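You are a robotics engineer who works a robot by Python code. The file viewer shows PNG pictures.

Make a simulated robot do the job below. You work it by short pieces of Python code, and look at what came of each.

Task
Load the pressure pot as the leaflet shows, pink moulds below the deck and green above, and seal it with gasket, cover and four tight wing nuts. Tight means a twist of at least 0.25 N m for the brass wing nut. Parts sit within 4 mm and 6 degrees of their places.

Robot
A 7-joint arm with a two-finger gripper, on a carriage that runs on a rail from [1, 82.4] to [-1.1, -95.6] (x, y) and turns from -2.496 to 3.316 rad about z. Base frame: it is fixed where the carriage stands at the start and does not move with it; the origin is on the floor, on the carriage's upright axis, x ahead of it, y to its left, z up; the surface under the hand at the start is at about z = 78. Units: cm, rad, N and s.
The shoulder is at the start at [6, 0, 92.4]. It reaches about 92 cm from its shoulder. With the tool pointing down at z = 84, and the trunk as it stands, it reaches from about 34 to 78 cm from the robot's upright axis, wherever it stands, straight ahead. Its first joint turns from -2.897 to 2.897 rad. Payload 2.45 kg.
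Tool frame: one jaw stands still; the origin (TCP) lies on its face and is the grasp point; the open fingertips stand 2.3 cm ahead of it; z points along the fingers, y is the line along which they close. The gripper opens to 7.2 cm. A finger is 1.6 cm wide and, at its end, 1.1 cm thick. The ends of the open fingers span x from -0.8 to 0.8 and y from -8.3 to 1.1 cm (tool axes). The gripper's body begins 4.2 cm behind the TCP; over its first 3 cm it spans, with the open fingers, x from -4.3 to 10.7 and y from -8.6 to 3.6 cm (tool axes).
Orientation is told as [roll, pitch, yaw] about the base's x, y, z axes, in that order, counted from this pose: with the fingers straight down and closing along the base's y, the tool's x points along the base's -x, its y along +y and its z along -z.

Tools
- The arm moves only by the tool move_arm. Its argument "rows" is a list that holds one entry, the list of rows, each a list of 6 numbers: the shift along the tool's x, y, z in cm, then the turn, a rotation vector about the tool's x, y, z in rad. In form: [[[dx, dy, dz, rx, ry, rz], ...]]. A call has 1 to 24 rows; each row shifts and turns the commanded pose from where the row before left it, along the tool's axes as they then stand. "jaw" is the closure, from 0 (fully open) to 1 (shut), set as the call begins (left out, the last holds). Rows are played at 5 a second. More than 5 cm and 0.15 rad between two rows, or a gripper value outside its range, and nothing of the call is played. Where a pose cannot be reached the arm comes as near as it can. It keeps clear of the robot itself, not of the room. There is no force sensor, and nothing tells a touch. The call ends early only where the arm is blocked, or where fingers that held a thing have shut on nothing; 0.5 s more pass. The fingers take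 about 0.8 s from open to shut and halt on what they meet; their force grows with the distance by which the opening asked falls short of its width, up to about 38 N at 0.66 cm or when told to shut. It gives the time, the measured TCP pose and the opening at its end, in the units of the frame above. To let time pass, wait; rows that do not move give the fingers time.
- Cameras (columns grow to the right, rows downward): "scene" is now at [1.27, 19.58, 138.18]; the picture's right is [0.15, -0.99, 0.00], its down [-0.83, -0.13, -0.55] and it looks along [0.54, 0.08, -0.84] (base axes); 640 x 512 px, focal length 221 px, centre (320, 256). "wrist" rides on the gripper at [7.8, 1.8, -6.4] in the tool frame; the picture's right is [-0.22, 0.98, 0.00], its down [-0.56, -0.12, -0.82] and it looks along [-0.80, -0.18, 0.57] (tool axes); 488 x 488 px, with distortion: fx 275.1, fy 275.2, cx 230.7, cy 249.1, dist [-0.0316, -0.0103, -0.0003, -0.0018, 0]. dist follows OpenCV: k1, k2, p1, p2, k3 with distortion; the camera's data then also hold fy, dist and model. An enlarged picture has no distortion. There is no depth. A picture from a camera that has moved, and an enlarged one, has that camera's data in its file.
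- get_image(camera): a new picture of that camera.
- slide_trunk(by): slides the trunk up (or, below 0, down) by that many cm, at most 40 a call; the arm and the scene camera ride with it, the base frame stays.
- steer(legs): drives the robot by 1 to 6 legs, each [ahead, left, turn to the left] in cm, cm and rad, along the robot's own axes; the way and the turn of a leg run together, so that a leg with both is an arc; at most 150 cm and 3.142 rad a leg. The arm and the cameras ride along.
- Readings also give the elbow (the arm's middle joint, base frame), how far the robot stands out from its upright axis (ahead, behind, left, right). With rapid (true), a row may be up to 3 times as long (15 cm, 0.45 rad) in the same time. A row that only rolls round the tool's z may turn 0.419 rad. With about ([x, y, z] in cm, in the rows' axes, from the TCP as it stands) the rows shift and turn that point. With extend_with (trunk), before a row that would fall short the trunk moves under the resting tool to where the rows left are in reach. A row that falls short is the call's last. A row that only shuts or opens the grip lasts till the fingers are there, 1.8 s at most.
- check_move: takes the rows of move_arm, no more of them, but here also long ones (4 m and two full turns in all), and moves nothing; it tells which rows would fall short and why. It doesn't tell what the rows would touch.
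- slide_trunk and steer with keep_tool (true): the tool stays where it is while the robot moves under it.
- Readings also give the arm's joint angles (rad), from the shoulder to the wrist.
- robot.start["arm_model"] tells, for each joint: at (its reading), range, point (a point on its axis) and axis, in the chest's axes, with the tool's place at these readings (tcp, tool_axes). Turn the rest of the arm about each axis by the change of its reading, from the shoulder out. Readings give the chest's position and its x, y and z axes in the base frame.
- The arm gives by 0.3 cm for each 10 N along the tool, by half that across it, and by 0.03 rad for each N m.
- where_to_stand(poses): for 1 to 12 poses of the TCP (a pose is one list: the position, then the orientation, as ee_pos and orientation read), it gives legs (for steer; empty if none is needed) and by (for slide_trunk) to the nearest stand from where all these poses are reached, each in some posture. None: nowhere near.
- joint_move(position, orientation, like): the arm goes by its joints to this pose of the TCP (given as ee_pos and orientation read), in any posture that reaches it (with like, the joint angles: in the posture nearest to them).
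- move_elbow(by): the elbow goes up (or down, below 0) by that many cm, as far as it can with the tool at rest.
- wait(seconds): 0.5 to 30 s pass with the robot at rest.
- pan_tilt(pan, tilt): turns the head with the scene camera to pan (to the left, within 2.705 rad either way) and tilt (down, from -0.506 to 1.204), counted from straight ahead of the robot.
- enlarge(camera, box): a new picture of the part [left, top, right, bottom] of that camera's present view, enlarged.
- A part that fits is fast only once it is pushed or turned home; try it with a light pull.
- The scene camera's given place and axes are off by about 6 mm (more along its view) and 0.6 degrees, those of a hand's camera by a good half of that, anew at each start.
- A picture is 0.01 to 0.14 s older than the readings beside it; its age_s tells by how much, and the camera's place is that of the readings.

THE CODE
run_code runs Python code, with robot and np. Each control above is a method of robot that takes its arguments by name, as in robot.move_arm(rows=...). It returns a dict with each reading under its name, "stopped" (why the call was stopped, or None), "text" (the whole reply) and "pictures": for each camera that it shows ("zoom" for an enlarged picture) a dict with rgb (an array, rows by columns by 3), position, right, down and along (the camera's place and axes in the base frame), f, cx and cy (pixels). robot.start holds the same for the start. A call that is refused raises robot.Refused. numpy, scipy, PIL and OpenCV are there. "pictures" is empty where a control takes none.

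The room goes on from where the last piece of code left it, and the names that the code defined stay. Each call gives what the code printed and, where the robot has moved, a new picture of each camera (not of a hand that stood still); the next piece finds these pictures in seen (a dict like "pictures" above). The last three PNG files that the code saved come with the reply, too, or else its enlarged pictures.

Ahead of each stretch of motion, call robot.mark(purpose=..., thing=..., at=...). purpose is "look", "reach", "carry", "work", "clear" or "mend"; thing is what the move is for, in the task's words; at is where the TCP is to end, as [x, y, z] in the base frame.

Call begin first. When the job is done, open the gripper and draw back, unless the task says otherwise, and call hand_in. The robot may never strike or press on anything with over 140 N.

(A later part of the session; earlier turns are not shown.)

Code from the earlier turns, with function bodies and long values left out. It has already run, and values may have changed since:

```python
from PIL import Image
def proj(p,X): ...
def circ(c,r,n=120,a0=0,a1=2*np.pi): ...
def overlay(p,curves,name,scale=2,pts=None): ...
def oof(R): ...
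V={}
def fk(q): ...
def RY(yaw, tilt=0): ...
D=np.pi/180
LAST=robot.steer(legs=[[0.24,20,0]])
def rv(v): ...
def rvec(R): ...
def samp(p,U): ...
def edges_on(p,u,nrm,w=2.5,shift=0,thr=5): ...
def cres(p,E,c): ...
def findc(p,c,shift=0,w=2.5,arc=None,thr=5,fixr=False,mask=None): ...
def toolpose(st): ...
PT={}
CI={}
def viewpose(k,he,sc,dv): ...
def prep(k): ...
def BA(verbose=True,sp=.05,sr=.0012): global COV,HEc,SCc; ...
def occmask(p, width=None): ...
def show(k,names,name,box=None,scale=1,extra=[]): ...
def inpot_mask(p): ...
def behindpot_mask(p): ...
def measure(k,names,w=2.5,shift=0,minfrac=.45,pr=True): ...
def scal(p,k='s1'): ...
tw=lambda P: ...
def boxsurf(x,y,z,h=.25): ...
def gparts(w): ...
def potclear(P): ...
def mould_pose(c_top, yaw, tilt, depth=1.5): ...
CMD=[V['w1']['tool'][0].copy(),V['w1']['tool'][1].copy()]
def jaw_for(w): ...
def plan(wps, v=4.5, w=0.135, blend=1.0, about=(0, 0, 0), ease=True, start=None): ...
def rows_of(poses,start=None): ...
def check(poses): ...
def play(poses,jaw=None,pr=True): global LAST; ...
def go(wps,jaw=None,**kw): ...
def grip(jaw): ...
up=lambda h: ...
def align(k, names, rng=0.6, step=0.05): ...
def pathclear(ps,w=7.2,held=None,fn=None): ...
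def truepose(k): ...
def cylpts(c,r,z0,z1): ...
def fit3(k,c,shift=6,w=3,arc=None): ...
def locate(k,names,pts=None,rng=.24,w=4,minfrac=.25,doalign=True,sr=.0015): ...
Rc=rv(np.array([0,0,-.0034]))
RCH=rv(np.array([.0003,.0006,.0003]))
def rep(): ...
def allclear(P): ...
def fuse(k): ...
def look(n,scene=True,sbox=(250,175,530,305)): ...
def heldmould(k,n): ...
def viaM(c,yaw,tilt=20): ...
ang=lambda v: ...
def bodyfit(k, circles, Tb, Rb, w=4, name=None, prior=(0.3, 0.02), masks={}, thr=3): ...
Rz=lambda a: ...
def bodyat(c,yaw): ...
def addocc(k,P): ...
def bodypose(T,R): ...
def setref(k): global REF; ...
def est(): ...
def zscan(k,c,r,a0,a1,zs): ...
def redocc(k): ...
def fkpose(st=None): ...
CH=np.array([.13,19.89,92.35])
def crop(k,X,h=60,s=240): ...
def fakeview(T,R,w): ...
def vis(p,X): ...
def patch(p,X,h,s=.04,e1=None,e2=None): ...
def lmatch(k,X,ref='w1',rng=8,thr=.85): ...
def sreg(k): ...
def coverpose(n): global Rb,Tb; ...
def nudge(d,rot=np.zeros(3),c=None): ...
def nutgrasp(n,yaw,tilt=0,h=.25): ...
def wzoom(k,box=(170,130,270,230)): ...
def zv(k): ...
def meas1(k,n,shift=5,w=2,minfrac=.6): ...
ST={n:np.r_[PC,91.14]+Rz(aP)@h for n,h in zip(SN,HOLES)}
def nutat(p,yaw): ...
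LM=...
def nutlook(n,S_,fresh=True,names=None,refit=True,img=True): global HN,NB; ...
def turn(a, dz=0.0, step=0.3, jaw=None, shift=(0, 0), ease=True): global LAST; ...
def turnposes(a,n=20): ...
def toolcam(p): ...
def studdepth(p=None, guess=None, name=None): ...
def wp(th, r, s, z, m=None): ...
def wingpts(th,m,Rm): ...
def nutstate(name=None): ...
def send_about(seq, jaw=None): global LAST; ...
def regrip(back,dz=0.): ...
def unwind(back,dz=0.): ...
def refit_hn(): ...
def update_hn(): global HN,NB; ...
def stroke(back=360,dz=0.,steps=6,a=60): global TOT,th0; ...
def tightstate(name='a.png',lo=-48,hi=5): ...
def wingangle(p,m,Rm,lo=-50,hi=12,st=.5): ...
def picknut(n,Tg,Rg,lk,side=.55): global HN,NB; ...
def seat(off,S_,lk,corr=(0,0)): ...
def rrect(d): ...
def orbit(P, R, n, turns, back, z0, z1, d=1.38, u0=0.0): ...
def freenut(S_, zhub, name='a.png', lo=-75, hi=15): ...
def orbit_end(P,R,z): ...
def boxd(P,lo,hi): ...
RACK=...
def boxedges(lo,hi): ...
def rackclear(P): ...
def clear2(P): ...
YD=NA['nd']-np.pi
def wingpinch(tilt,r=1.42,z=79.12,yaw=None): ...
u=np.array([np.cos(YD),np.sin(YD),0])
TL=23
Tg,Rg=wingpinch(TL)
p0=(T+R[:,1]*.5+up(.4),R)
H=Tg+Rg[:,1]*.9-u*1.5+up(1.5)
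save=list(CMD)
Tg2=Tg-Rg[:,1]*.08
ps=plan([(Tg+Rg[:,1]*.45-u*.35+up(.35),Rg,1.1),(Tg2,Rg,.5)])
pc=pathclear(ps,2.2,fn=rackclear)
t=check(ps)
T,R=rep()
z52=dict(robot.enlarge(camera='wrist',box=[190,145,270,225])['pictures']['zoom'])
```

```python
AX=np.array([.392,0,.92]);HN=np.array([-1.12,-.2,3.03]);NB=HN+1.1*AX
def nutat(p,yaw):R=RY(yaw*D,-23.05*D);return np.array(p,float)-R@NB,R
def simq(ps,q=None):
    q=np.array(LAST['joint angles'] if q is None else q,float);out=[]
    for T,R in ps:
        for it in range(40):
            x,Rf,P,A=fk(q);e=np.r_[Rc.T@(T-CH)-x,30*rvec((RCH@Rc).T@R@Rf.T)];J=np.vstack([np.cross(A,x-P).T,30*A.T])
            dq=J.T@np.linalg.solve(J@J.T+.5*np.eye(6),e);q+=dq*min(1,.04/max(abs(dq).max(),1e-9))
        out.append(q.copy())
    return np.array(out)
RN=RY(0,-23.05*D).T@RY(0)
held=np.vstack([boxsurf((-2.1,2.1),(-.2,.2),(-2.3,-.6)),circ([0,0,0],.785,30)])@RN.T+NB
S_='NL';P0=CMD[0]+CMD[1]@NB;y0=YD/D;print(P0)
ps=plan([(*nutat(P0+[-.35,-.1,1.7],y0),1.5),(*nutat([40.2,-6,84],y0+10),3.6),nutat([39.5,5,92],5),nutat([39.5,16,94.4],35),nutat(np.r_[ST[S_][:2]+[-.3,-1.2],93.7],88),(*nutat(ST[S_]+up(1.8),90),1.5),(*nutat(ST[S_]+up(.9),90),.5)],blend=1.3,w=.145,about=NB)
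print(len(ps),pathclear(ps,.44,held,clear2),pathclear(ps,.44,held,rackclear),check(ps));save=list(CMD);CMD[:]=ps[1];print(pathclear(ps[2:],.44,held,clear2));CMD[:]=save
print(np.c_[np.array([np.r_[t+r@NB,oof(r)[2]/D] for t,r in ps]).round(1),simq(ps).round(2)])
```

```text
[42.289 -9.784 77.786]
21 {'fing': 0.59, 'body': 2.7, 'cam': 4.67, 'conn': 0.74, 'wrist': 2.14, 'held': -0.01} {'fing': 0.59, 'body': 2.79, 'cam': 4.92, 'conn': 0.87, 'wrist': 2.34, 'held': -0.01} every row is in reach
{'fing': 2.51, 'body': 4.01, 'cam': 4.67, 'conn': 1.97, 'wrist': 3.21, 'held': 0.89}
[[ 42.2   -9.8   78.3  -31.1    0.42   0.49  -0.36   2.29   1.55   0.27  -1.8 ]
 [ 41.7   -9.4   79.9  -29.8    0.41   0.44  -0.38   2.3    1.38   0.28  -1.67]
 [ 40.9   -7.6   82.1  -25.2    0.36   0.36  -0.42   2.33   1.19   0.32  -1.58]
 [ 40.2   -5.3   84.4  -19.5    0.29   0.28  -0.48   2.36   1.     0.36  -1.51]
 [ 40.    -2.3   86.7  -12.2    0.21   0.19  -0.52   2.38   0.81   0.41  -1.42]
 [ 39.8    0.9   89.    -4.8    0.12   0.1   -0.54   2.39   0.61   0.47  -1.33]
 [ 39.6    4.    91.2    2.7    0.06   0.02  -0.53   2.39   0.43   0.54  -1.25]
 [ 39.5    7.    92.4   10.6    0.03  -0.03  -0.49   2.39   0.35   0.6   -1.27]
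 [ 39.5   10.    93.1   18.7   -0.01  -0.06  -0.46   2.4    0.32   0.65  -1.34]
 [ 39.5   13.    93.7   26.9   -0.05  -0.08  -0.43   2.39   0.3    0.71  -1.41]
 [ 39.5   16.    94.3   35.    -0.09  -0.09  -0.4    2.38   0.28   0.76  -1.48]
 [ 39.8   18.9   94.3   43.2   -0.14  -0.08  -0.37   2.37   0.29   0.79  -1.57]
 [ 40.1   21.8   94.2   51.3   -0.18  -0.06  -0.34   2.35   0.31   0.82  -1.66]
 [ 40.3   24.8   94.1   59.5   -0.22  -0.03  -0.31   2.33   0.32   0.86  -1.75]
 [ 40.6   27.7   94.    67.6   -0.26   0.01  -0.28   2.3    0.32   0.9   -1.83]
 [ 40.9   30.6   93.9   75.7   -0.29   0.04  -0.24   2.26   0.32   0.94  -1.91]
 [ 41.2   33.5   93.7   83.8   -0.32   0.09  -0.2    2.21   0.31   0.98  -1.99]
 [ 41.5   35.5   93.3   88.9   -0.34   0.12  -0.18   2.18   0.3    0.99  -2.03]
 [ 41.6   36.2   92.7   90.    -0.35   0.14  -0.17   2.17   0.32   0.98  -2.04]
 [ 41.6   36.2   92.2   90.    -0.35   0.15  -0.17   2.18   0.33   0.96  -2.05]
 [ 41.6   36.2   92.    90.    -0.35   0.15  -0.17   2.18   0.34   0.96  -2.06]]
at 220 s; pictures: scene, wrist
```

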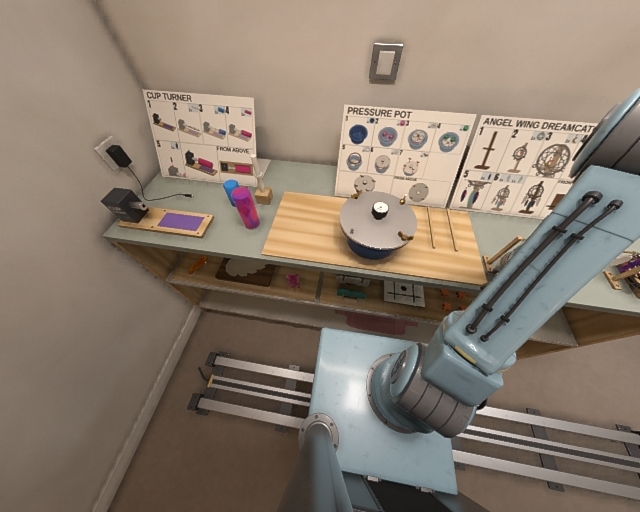

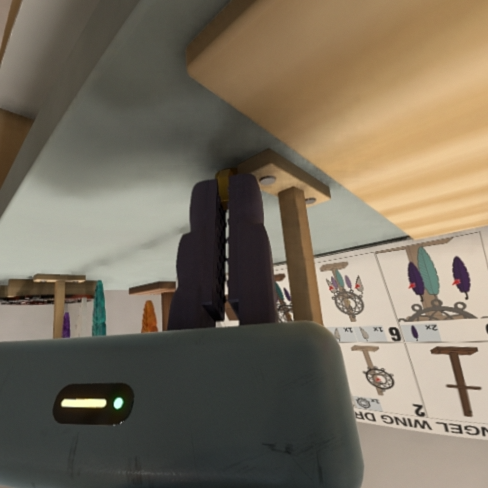

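```python
CMD[0]=CMD[0]+[.1,-.17,-.08];P0=CMD[0]+CMD[1]@NB
ps=plan([(*nutat(P0+[-.35,-.35,2.0],y0),1.4),(*nutat([40.1,-6.2,84],y0+10),3.6),nutat([39.7,5,92],5),nutat([40,16,94.4],35),nutat(np.r_[ST[S_][:2]+[-.3,-1.2],93.7],88),(*nutat(ST[S_]+up(1.8),90),1.5),(*nutat(ST[S_]+up(.9),90),.5)],blend=1.3,w=.145,about=NB)
save=list(CMD);CMD[:]=ps[1];pc=pathclear(ps[2:],.44,held,clear2);CMD[:]=save;t=check(ps);print(len(ps),pc,t)
print(np.array([np.r_[t_+r@NB,oof(r)[2]/D] for t_,r in ps[:4]]).round(2))
if min(pc.values())>.6 and t.startswith('every'):
    robot.mark(purpose='carry',thing='wing nut',at=nutat(ST[S_]-up(.9),90)[0].round(1).tolist())
    play(ps);rep()
    def wlook(n):
        k='w%s'%n;look(n);wzoom(k,(165,105,285,225))
        T,R=locate(k,['cv','dl','h'+S_],w=3,rng=.16,minfrac=.3);setref(k);sreg('s%s'%n)
        m=T+R@HN;b=T+R@NB;off=b-ST[S_];print('nut bottom - stud top',off,'tilt',(R@AX)[:2]/D)
        r=findc(V['s%s'%n],np.r_[m,.425],shift=2,w=1.5,thr=3,fixr=True)
        if r:print('scene bore - wrist bore',r['c'][:2]-m[:2],round(r['frac'],2))
        cur=[circ(m,.431,30),circ(b,.785,40),circ(ST[S_],.33,24),circ(ST[S_]-[0,0,.8],.4,24),circ(CI['h'+S_],.52,30),wingpts(0,m,R@RN)[0]]
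        overlay(zv(k),cur,'a.png',2);a=np.array(Image.open('a.png'))
        uu=proj(V['s%s'%n],ST[S_]).astype(int);show('s%s'%n,[],'a.png',(uu[0]-71,max(uu[1]-100,0),uu[0]+71,max(uu[1]-100,0)+162),6,extra=cur);b_=np.array(Image.open('a.png'))
        Image.fromarray(np.hstack([a[:972],b_[:972]])).save('a.png');return off
    off=wlook(53);show('w53',LM,'c.png')
```

```text
21 {'fing': 2.31, 'body': 3.41, 'cam': 4.67, 'conn': 1.45, 'wrist': 2.8, 'held': 0.66} every row is in reach
[[ 42.3  -10.05  78.23 -31.13]
 [ 41.98 -10.01  79.63 -30.55]
 [ 41.17  -8.46  81.64 -26.63]
 [ 40.29  -6.19  83.87 -21.15]]
t 224.6 T [41.65 33.98 95.85] err [0.219 0.022 0.39 ] rot [ 1.716  3.673 -6.227] w 0.44 q [-0.321, 0.154, -0.134, 2.176, 0.33, 0.965, -2.042] chest [0.11, 19.82, 92.49] cmd-fk [ 0.041 19.76  92.113] stop None
  fk [41.521 34.088 95.697] fk-cmd [0.089 0.13  0.237] [ 3.749  4.945 -4.027]
w53 align [ 0.   -0.04 -0.04] 5.97
w53 cv:0.71 dl:1.00 hNL:0.75
w53 dv [-0.013 -0.064 -0.024] [-1.576 -0.155  3.427] cost 8.1 true [41.54  33.999 95.703] true-cmd [0.109 0.041 0.243] [ 1.232  3.985 -1.059]
sreg 7 [ 0.015 -0.006 -0.003]
nut bottom - stud top [0.098 0.045 1.145] tilt [-0.228  0.042]
scene bore - wrist bore [-0.071  0.013] 1.0
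at 225 s; pictures: scene, wrist, a.png, c.png
```

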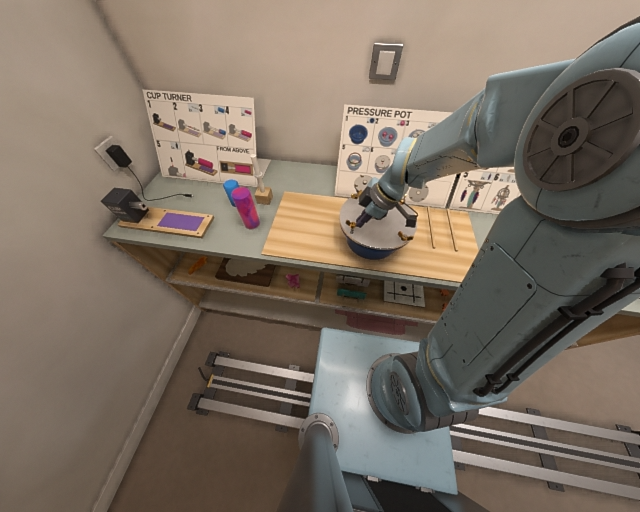

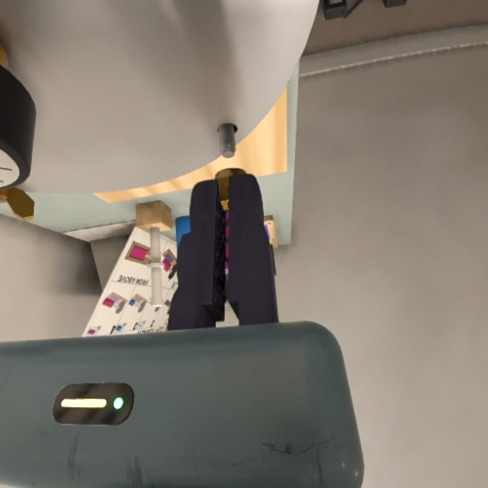

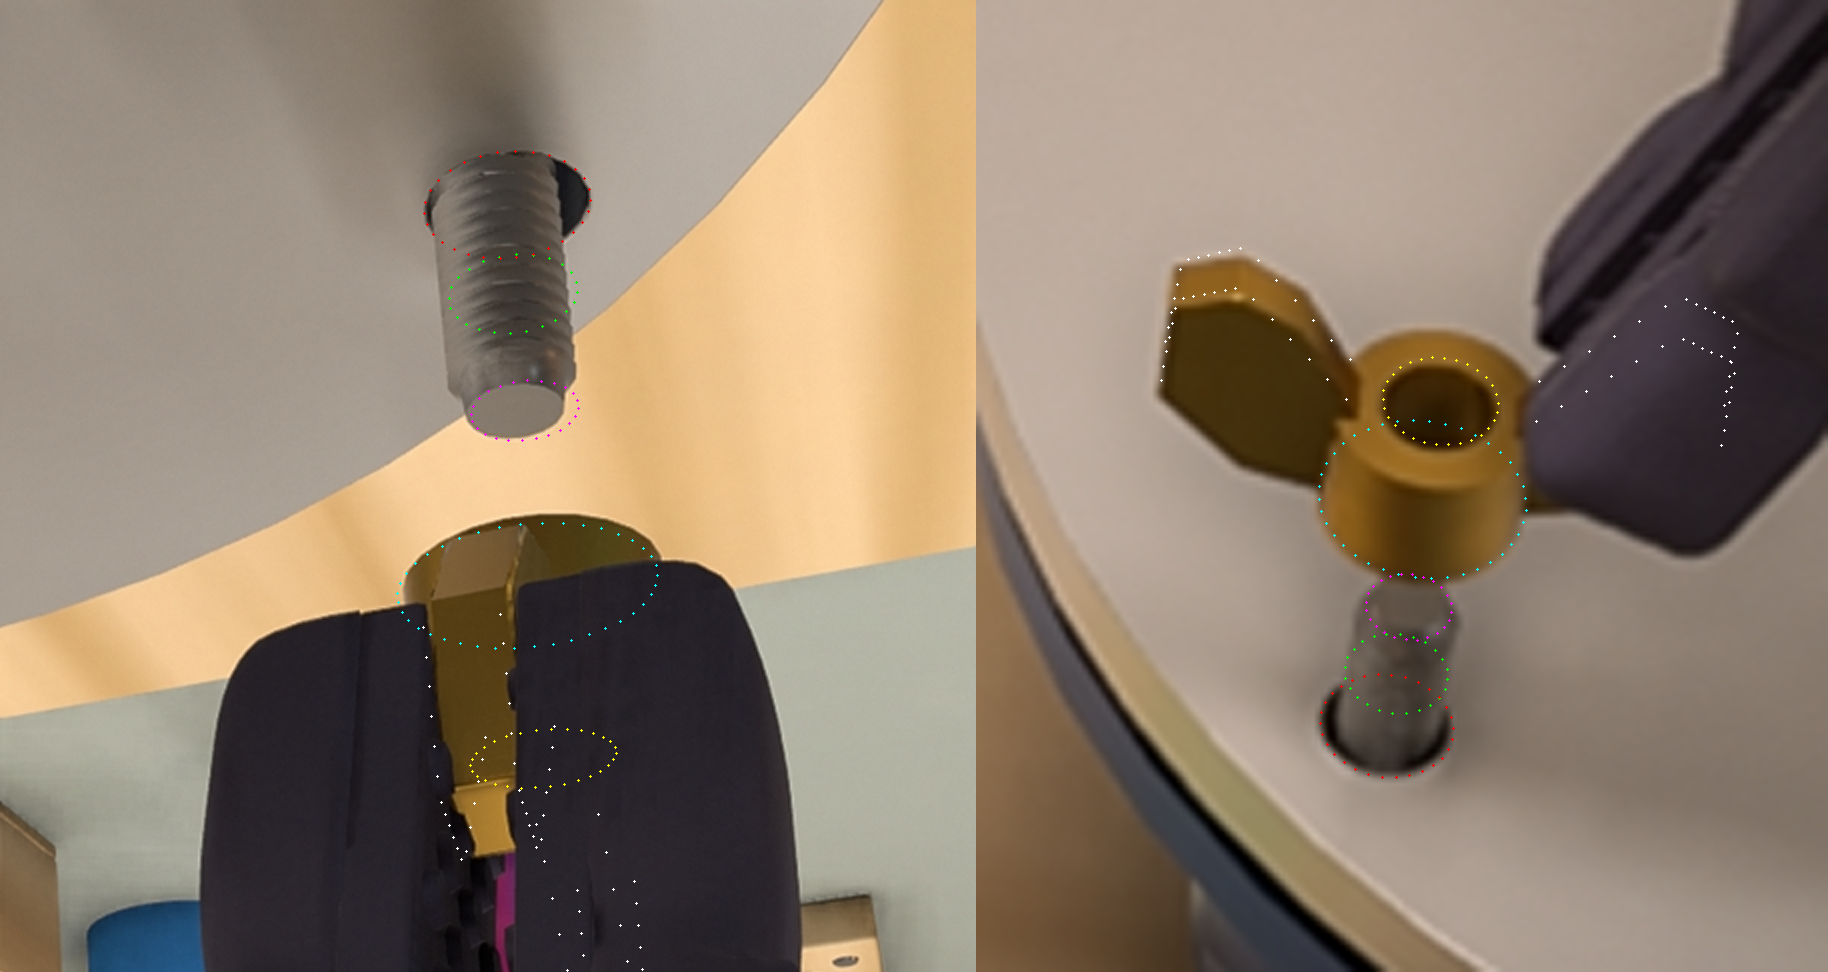

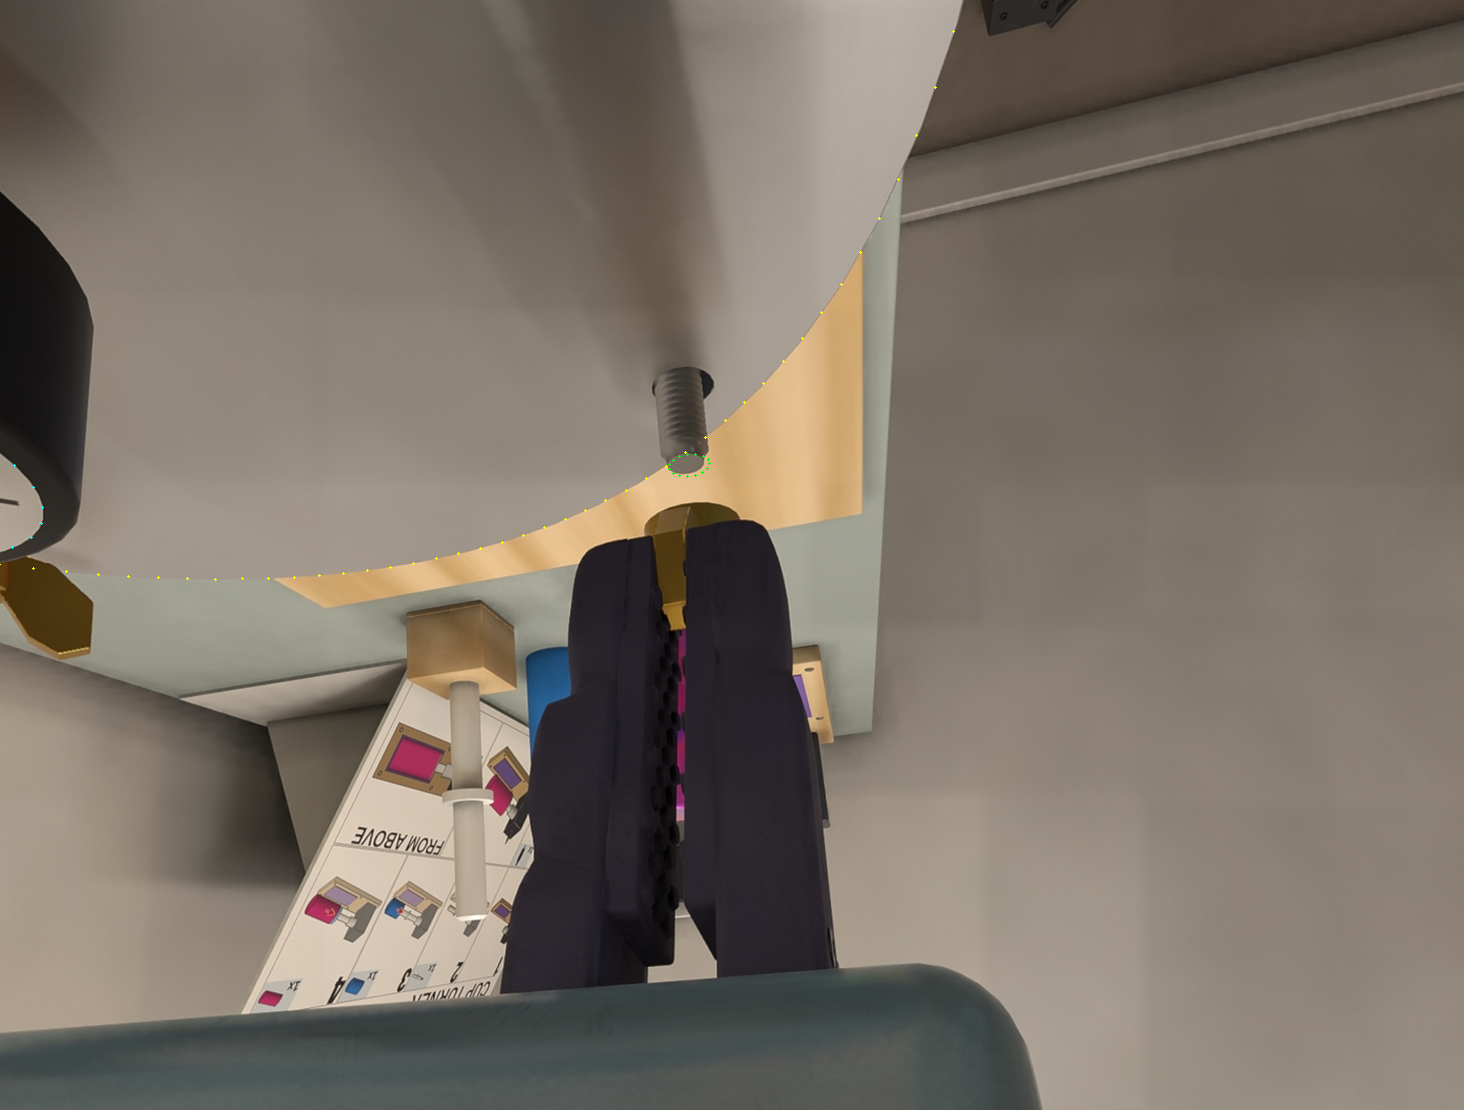

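```python
ST['NL'][0]+=.05;HN=HN+.05*AX+[0,.01,0];NB=HN+1.1*AX;oz=1.09
z0=fkpose()[0][2];A=CMD[0]+[-.01,-.03,0]
go([(A+up(-oz+.3),CMD[1],.3),(A+up(-oz-.35),CMD[1],.22)]);T,R=rep();d=z0-T[2]-oz;print('entered',d)
if d>.22:
    go([(A+up(-oz-.98),CMD[1],.3)]);T,R=rep();print(z0-T[2]-oz)
off=wlook(54)
```

```text
t 226.1 T [41.55 33.91 94.2 ] err [ 0.129 -0.018  0.18 ] rot [ 1.716  3.673 -6.227] w 0.44 q [-0.314, 0.178, -0.129, 2.199, 0.37, 0.922, -2.068] chest [0.1, 19.83, 92.49] cmd-fk [ 0.045 19.776 92.13 ] stop None
  fk [41.506 34.042 94.24 ] fk-cmd [0.085 0.114 0.22 ] [ 3.541  6.282 -4.026]
entered 0.3672412550141677
t 227.1 T [41.53 33.88 93.83] err [ 0.109 -0.048  0.44 ] rot [ 0.741  7.356 -7.661] w 0.44 q [-0.309, 0.187, -0.127, 2.208, 0.386, 0.906, -2.08] chest [0.08, 19.84, 92.5] cmd-fk [ 0.045 19.876 92.049] stop None
  fk [41.506 33.942 93.691] fk-cmd [0.085 0.014 0.301] [ 3.689  6.53  -5.264]
0.9159612235602343
w54 align [0.04 0.   0.  ] 4.92
w54 cv:0.55 dl:1.00 hNL:0.68
w54 dv [ 0.019 -0.016 -0.001] [-0.89  -1.572  3.101] cost 9.6 true [41.538 33.923 93.708] true-cmd [ 0.116 -0.005  0.318] [ 1.533  5.208 -2.794]
sreg 5 [-0.005  0.015  0.011]
nut bottom - stud top [ 0.034 -0.031 -0.899] tilt [-0.298  0.06 ]
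scene bore - wrist bore [-0.068  0.002] 1.0
at 227 s; pictures: scene, wrist, a.png
```

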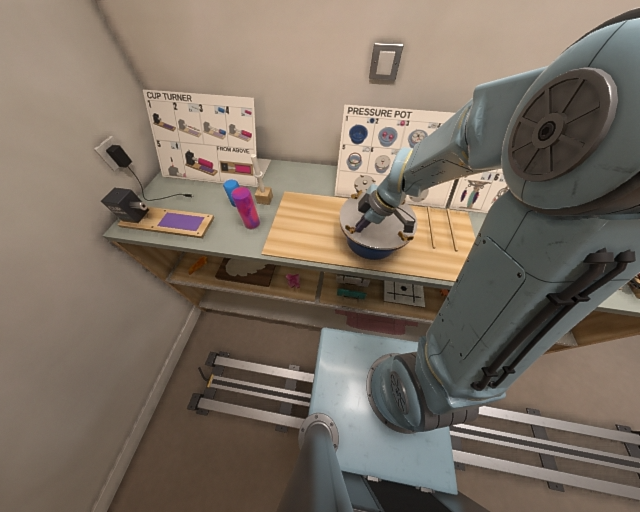

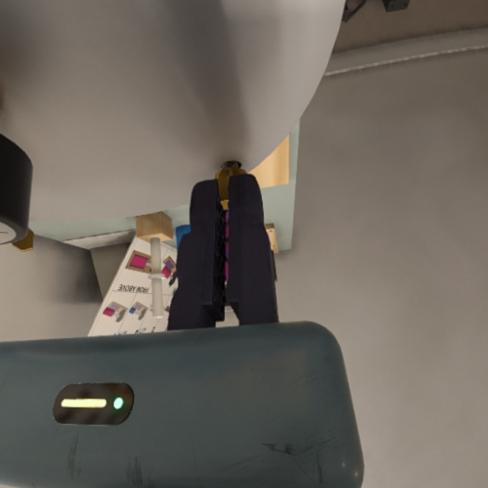

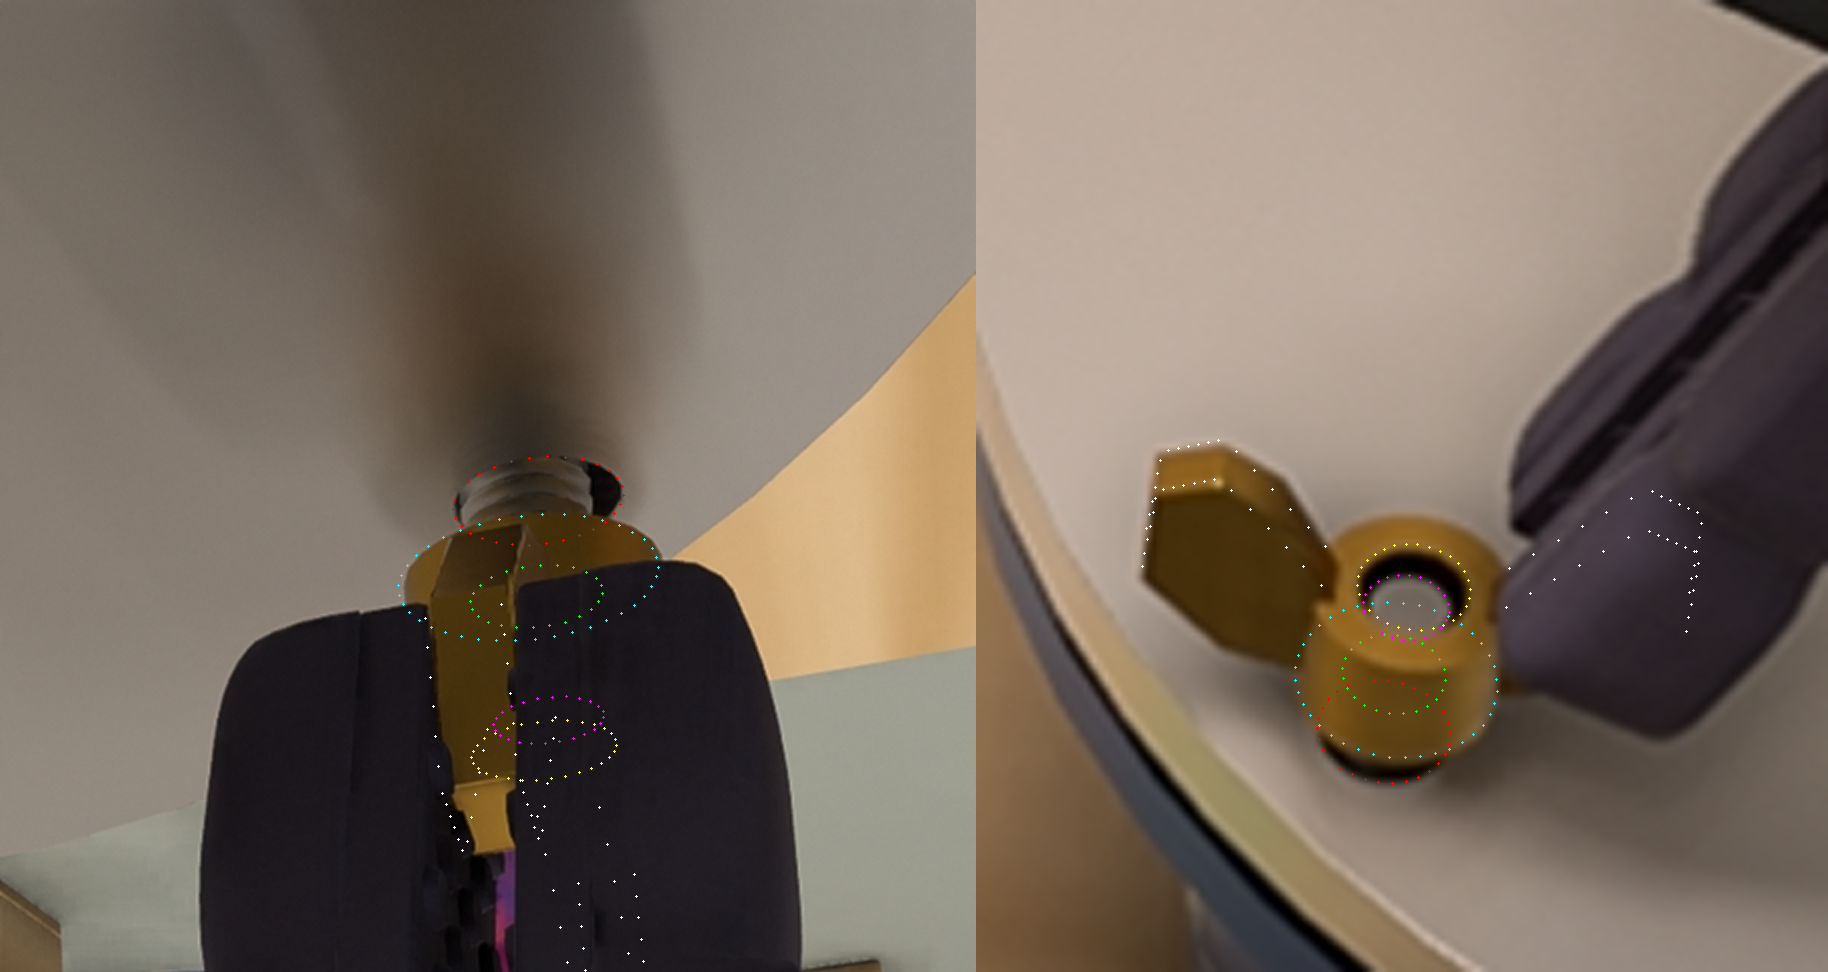

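```python
P0=CMD[0]+CMD[1]@NB
ws=np.cumsum([.6]+[1]*6+[.6]);ws/=ws[-1]
ps=[nutat(P0+up(-.07*min(1,2*w_)),90-55*w_) for w_ in ws];pc=pathclear(ps,.44,fn=allclear);t=check(ps);print(pc,t)
if t.startswith('every') and pc['cam']>1:
    robot.mark(purpose='work',thing='wing nut',at=ps[-1][0].round(1).tolist())
    play(ps);rep();off=wlook(55)
PAX=(CMD[0]+CMD[1]@NB+fkpose()[0]+fkpose()[1]@NB)/2;print(PAX,CMD[0]+CMD[1]@[0,0,2.3])
def tippose(s,z,yaw,tilt):
    R=RY(yaw*D,-tilt*D);P=np.r_[PAX[:2],0]-RY(yaw*D)@np.r_[s,0];P[2]=z;return P-R@[0,0,2.3],R
f=rrect(1.38);us=np.linspace(.055,2,21)
yaws=np.minimum(35+np.cumsum([4,6,6,6]+[8]*5+[6,4,3]+[1]*11),127)
o1=[tuple(CMD),tippose((-1.25,-.95),91.2,yaws[0],17),tippose((-.45,-1.4),90.85,yaws[1],11.2)]
for i,u_ in enumerate(us):o1.append(tippose(f(u_),90.55-.2*min(1,i/4),yaws[i+2],5.5 if i==0 else 0))
o2=orbit(PAX,o1[-1][1],22,1.95,(127-yaws[-1])*D,92.65,92.45)
G=gparts(4.3)['fing'];gcs=[np.hypot(*((G@R.T+T)[:,:2]-[48.78,28.92]).T).min()-2.35 for T,R in o1+o2];print(np.round(gcs,1),yaws)
print(pathclear(o1+o2,4.3,fn=allclear),check(o1));rr=np.array(rows_of(o1));print(np.linalg.norm(rr[:,3:],axis=1).round(3),np.linalg.norm(rr[:,:3],axis=1).round(1))
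```

```text
{'fing': 0.55, 'body': 2.62, 'cam': 2.6, 'conn': 6.54, 'wrist': 5.31} every row is in reach
t 229.2 T [39.8  35.06 93.73] err [0.113 0.031 0.41 ] rot [ 1.776 -5.721  3.346] w 0.44 q [-0.59, 0.054, -0.216, 2.388, 0.25, 0.37, -0.641] chest [0.1, 19.84, 92.49] cmd-fk [ 0.097 19.91  91.958] stop None
  fk [39.72  35.008 93.711] fk-cmd [ 0.033 -0.02   0.392] [ 3.269 -5.063  4.48 ]
w55 align [ 0.06 -0.04  0.  ] 7.42
w55 cv:0.58 dl:0.99 hNL:0.67
w55 dv [ 0.05  -0.049 -0.004] [-1.603  1.09   0.572] cost 21.5 true [39.776 34.965 93.701] true-cmd [ 0.089 -0.064  0.381] [ 0.769 -4.023  5.321]
sreg 5 [0.003 0.004 0.001]
nut bottom - stud top [ 0.027 -0.081 -0.9  ] tilt [0.207 0.028]
scene bore - wrist bore [-0.055  0.04 ] 0.4
[41.634 36.144 90.023] [40.425 35.545 91.203]
[2.9 3.3 3.5 3.4 3.5 3.4 3.6 3.5 3.2 3.  3.2 3.7 5.  6.4 7.7 8.3 8.5 7.5 6.2 5.  4.6 4.5 5.2 6.6 7.8 8.8 8.9 8.5 7.4 6.2 5.1 4.6 4.8 5.3 6.4 7.6 8.7
 9.  8.7 7.8 6.6 5.4 4.7 4.7 5.2 6.2] [ 39  45  51  57  65  73  81  89  97 103 107 110 111 112 113 114 115 116 117 118 119 120 121]
{'fing': 0.45, 'body': 3.33, 'cam': 3.9, 'conn': 6.06, 'wrist': 5.82} every row is in reach
[0.    0.127 0.146 0.144 0.142 0.14  0.14  0.14  0.14  0.14  0.105 0.07  0.052 0.017 0.017 0.017 0.017 0.017 0.017 0.017 0.017 0.017 0.017 0.017] [0.  0.7 1.  1.3 1.3 1.  1.  0.9 1.  0.9 1.1 1.2 1.2 1.3 1.3 1.3 1.3 1.2 1.3 1.3 1.2 1.3 1.3 1.3]
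at 229 s; pictures: scene, wrist, a.png
```

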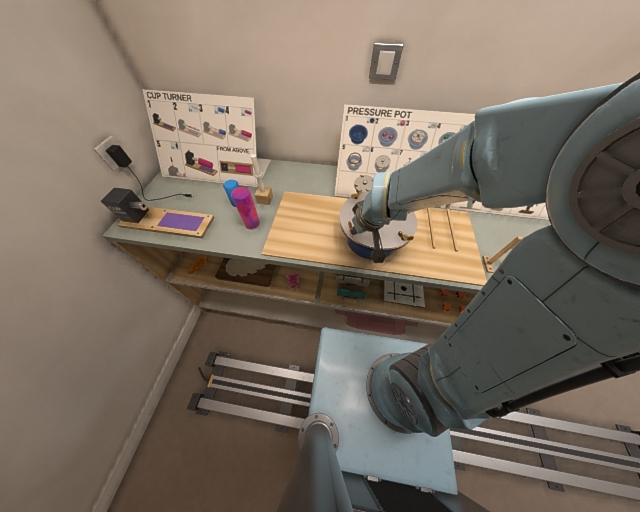

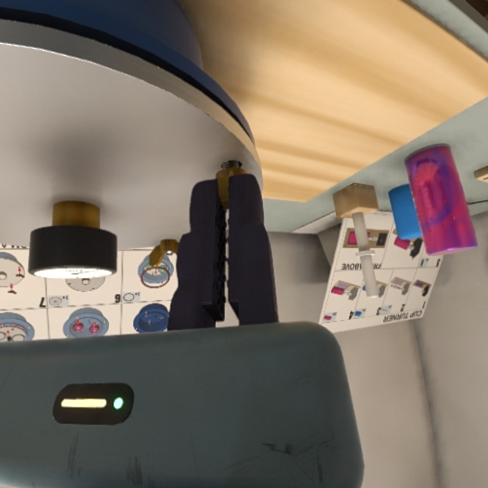

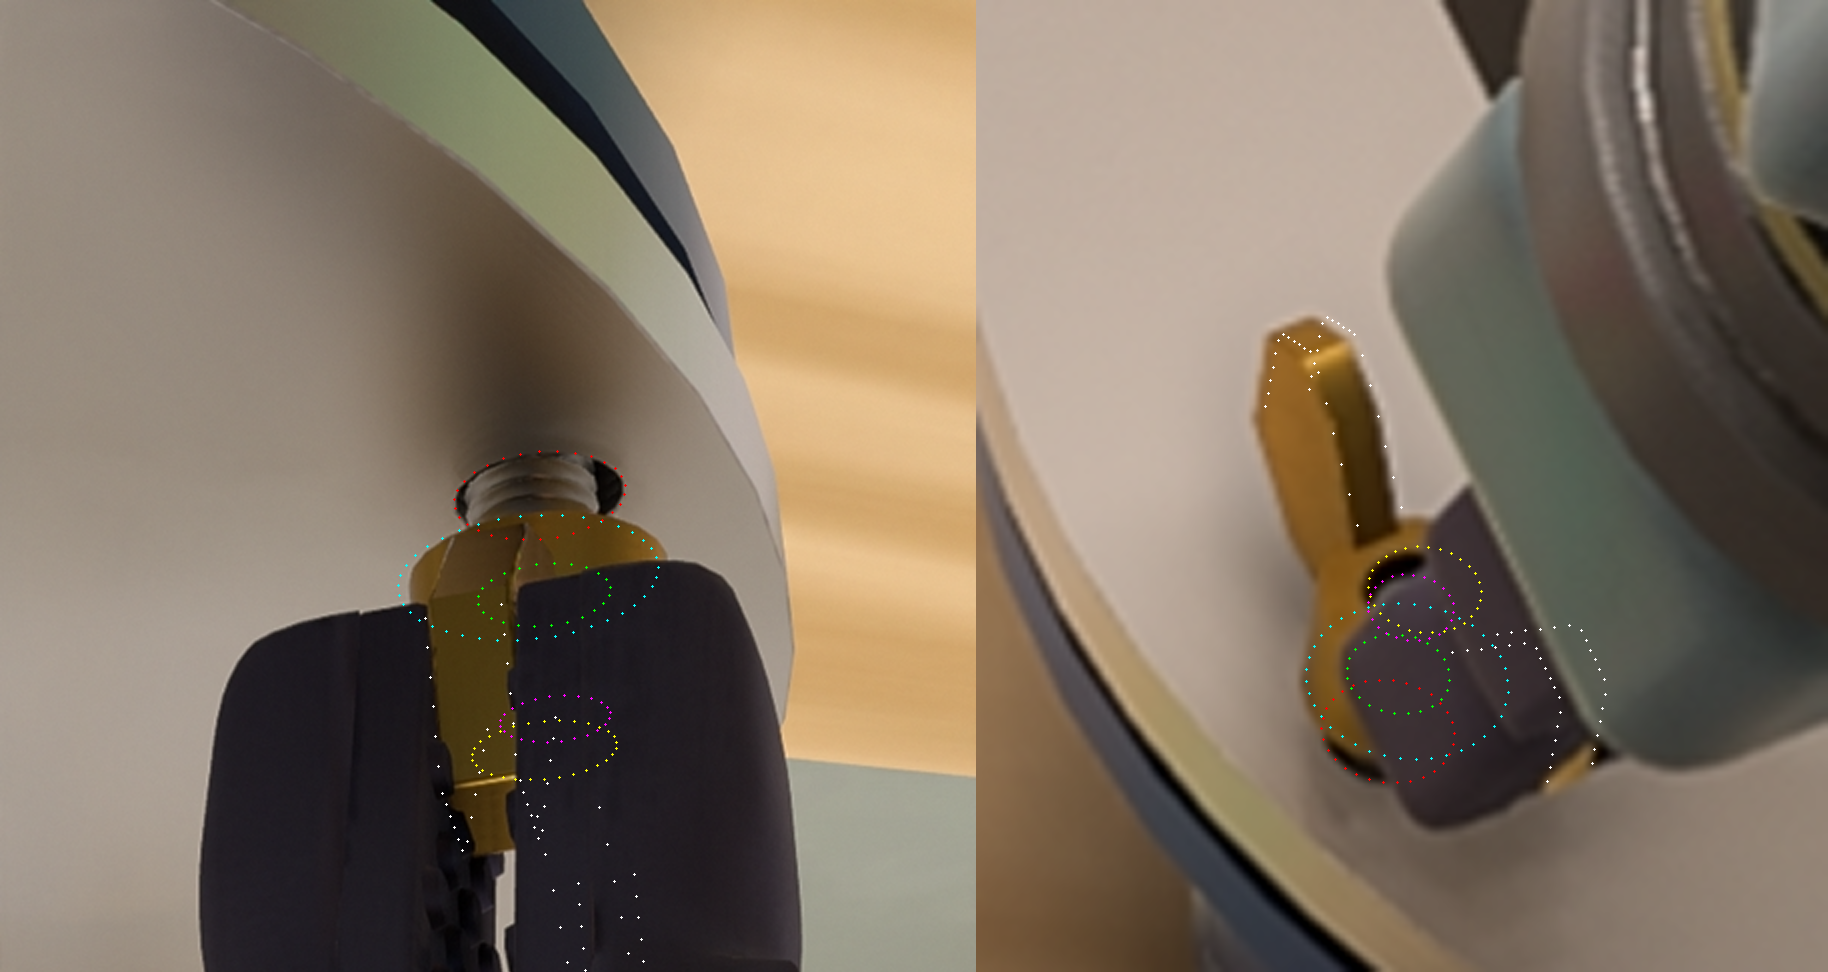

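```python
robot.mark(purpose='work',thing='wing nut',at=o1[-1][0].round(1).tolist())
play(o1,jaw_for(4.3));rep();freenut('NL',91.09)
```

```text
t 234.9 T [40.67 35.46 93.02] err [0.218 0.026 0.37 ] rot [ 2.913 -2.918 -2.85 ] w 4.3 q [-0.431, 0.208, -0.003, 2.149, -0.237, 0.911, -1.927] chest [0.17, 19.88, 92.4] cmd-fk [ 0.035 19.847 92.117] stop None
  fk [40.547 35.476 92.883] fk-cmd [0.095 0.043 0.233] [ 3.054 -1.395 -2.471]
bore [-0.104 -1.305  1.796] pred [-0.014 -1.327  1.796] 1.0 stud above hub 0.0 wing -53.5
at 235 s; pictures: scene, wrist, a.png
```

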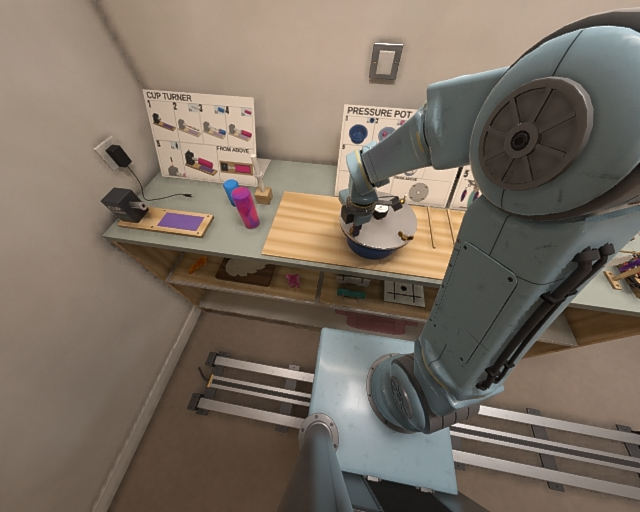

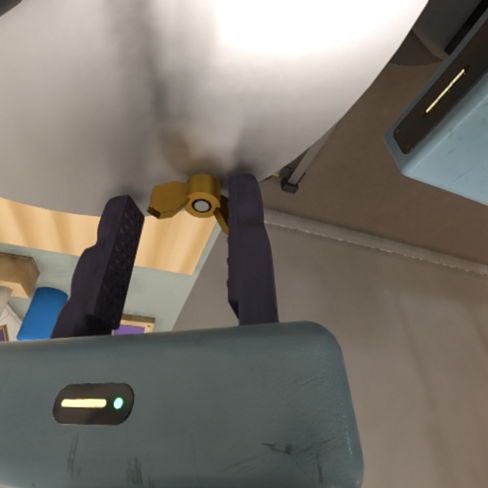

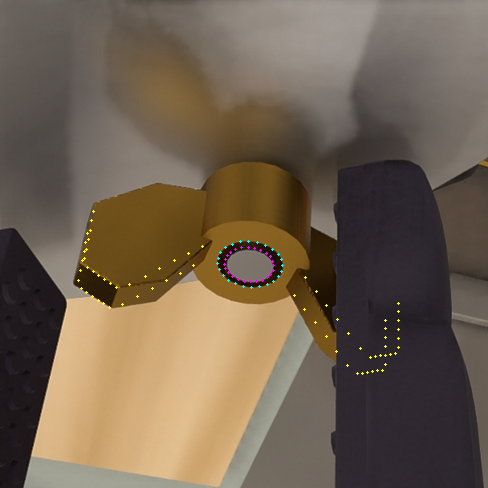

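```python
PAX[:2]+=[-.02,.03]
o2=orbit(PAX,CMD[1],22,1.95,4*D,92.65,92.35);o2+=orbit_end(PAX,o2[-1][1],92.3)
robot.mark(purpose='work',thing='wing nut',at=o2[-1][0].round(1).tolist())
play(o2);rep();d,th,h=freenut('NL',90.85)
if abs(h[0])<.3 and -1.1<h[1]<-.6:
    HN=np.array([h[0]*.6,-.70,h[2]]);NB=HN+[0,0,1.1]
    robot.mark(purpose='work',thing='wing nut',at=turnposes(100*D)[-1][0].round(1).tolist())
    grip(1.0);update_hn();tightstate('b.png');NB=np.array([NB[0]*.6,-.71,NB[2]]);print(CMD[0]+CMD[1]@NB,PAX,pathclear(turnposes(120*D),1.4,fn=allclear))
```

```text
t 240.1 T [41.1  35.66 92.79] err [ 0.075 -0.101  0.49 ] rot [-1.209  5.248 -7.657] w 4.3 q [-0.424, 0.227, 0.003, 2.131, -0.244, 0.92, -1.993] chest [0.17, 20.01, 92.38] cmd-fk [ 0.055 20.035 92.03 ] stop None
  fk [41.1   35.616 92.62 ] fk-cmd [ 0.075 -0.145  0.32 ] [-2.121  5.667 -6.97 ]
bore [-0.116 -0.824  1.765] pred [-0.126 -0.806  1.765] 0.73 stud above hub 0.25 wing -41.5
t 240.9 T [41.08 35.74 92.62] err [ 0.055 -0.021  0.32 ] rot [-3.854 -1.466 -4.664] w 1.36 q [-0.428, 0.227, 0.003, 2.133, -0.248, 0.913, -1.984] chest [0.19, 20.04, 92.38] cmd-fk [ 0.059 19.953 92.081] stop None
HN [-0.063 -0.691  1.796] 1.0097 0.9978 0.74
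   bore [-0.062 -0.691  1.796] wing -27.5 nut yaw 152.3 lag mrad [-4.7 -5.6 -1.8] -4.0 width 1.36
[41.585 36.199 89.404] [41.614 36.174 90.023] {'fing': 0.24, 'body': 2.77, 'cam': 3.92, 'conn': 5.17, 'wrist': 6.64}
at 241 s; pictures: scene, wrist, a.png, b.png
```

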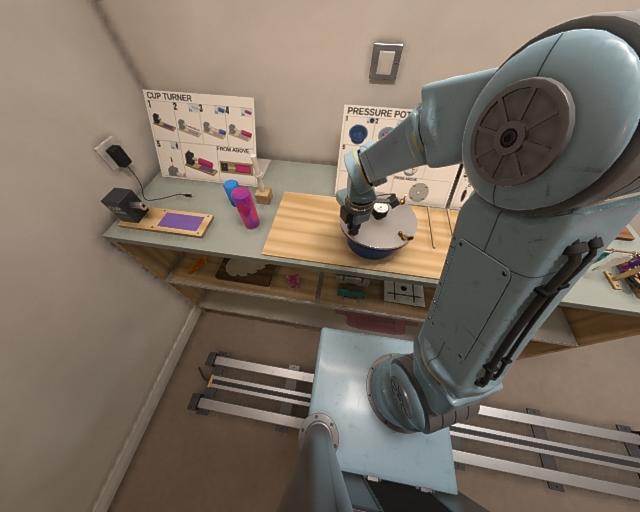

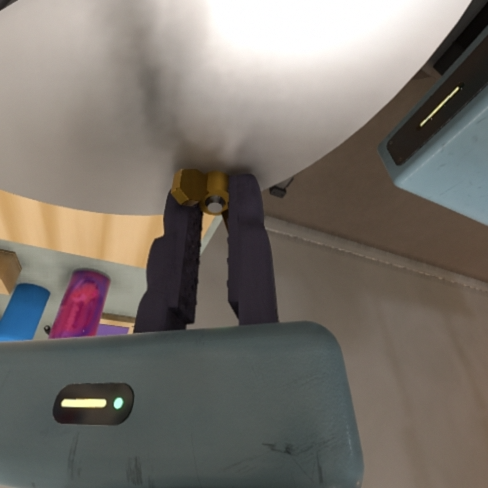

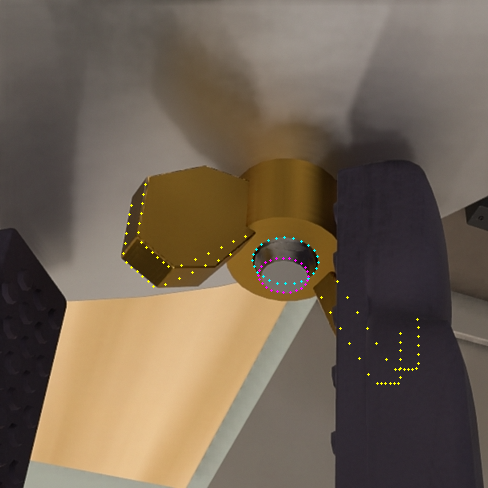

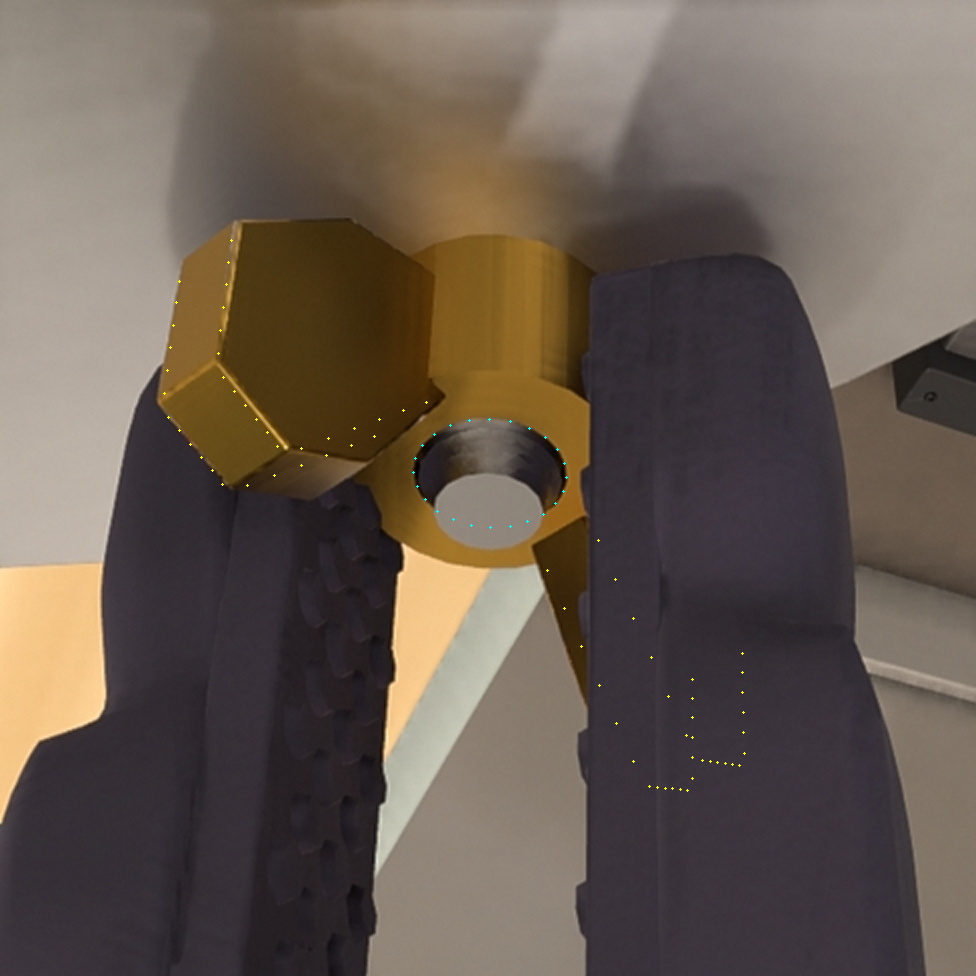

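```python
turn(88*D,0,.2);th,lag=tightstate('a.png');nutstate()
```

```text
t 243.1 yaw 37.6 err [ 0.103 -0.124  0.32 ] rot [-2.992 -1.024 11.23 ] w 1.43 q [-0.689, 0.244, -0.274, 2.115, -0.159, 0.923, -0.543] stop None
  fk [41.255 36.747 92.673] fk-cmd [0.128 0.003 0.373] [-3.789 -2.762 13.517]
   bore [-0.026 -0.695  1.796] wing -32.5 nut yaw 70.2 lag mrad [11.2 13.5 13. ] 12.6 width 1.43
bore [-0.026 -0.695  1.796] 0.76 stud above hub 0.28 6.4
   wing -32.0
at 243 s; pictures: scene, wrist, a.png
```

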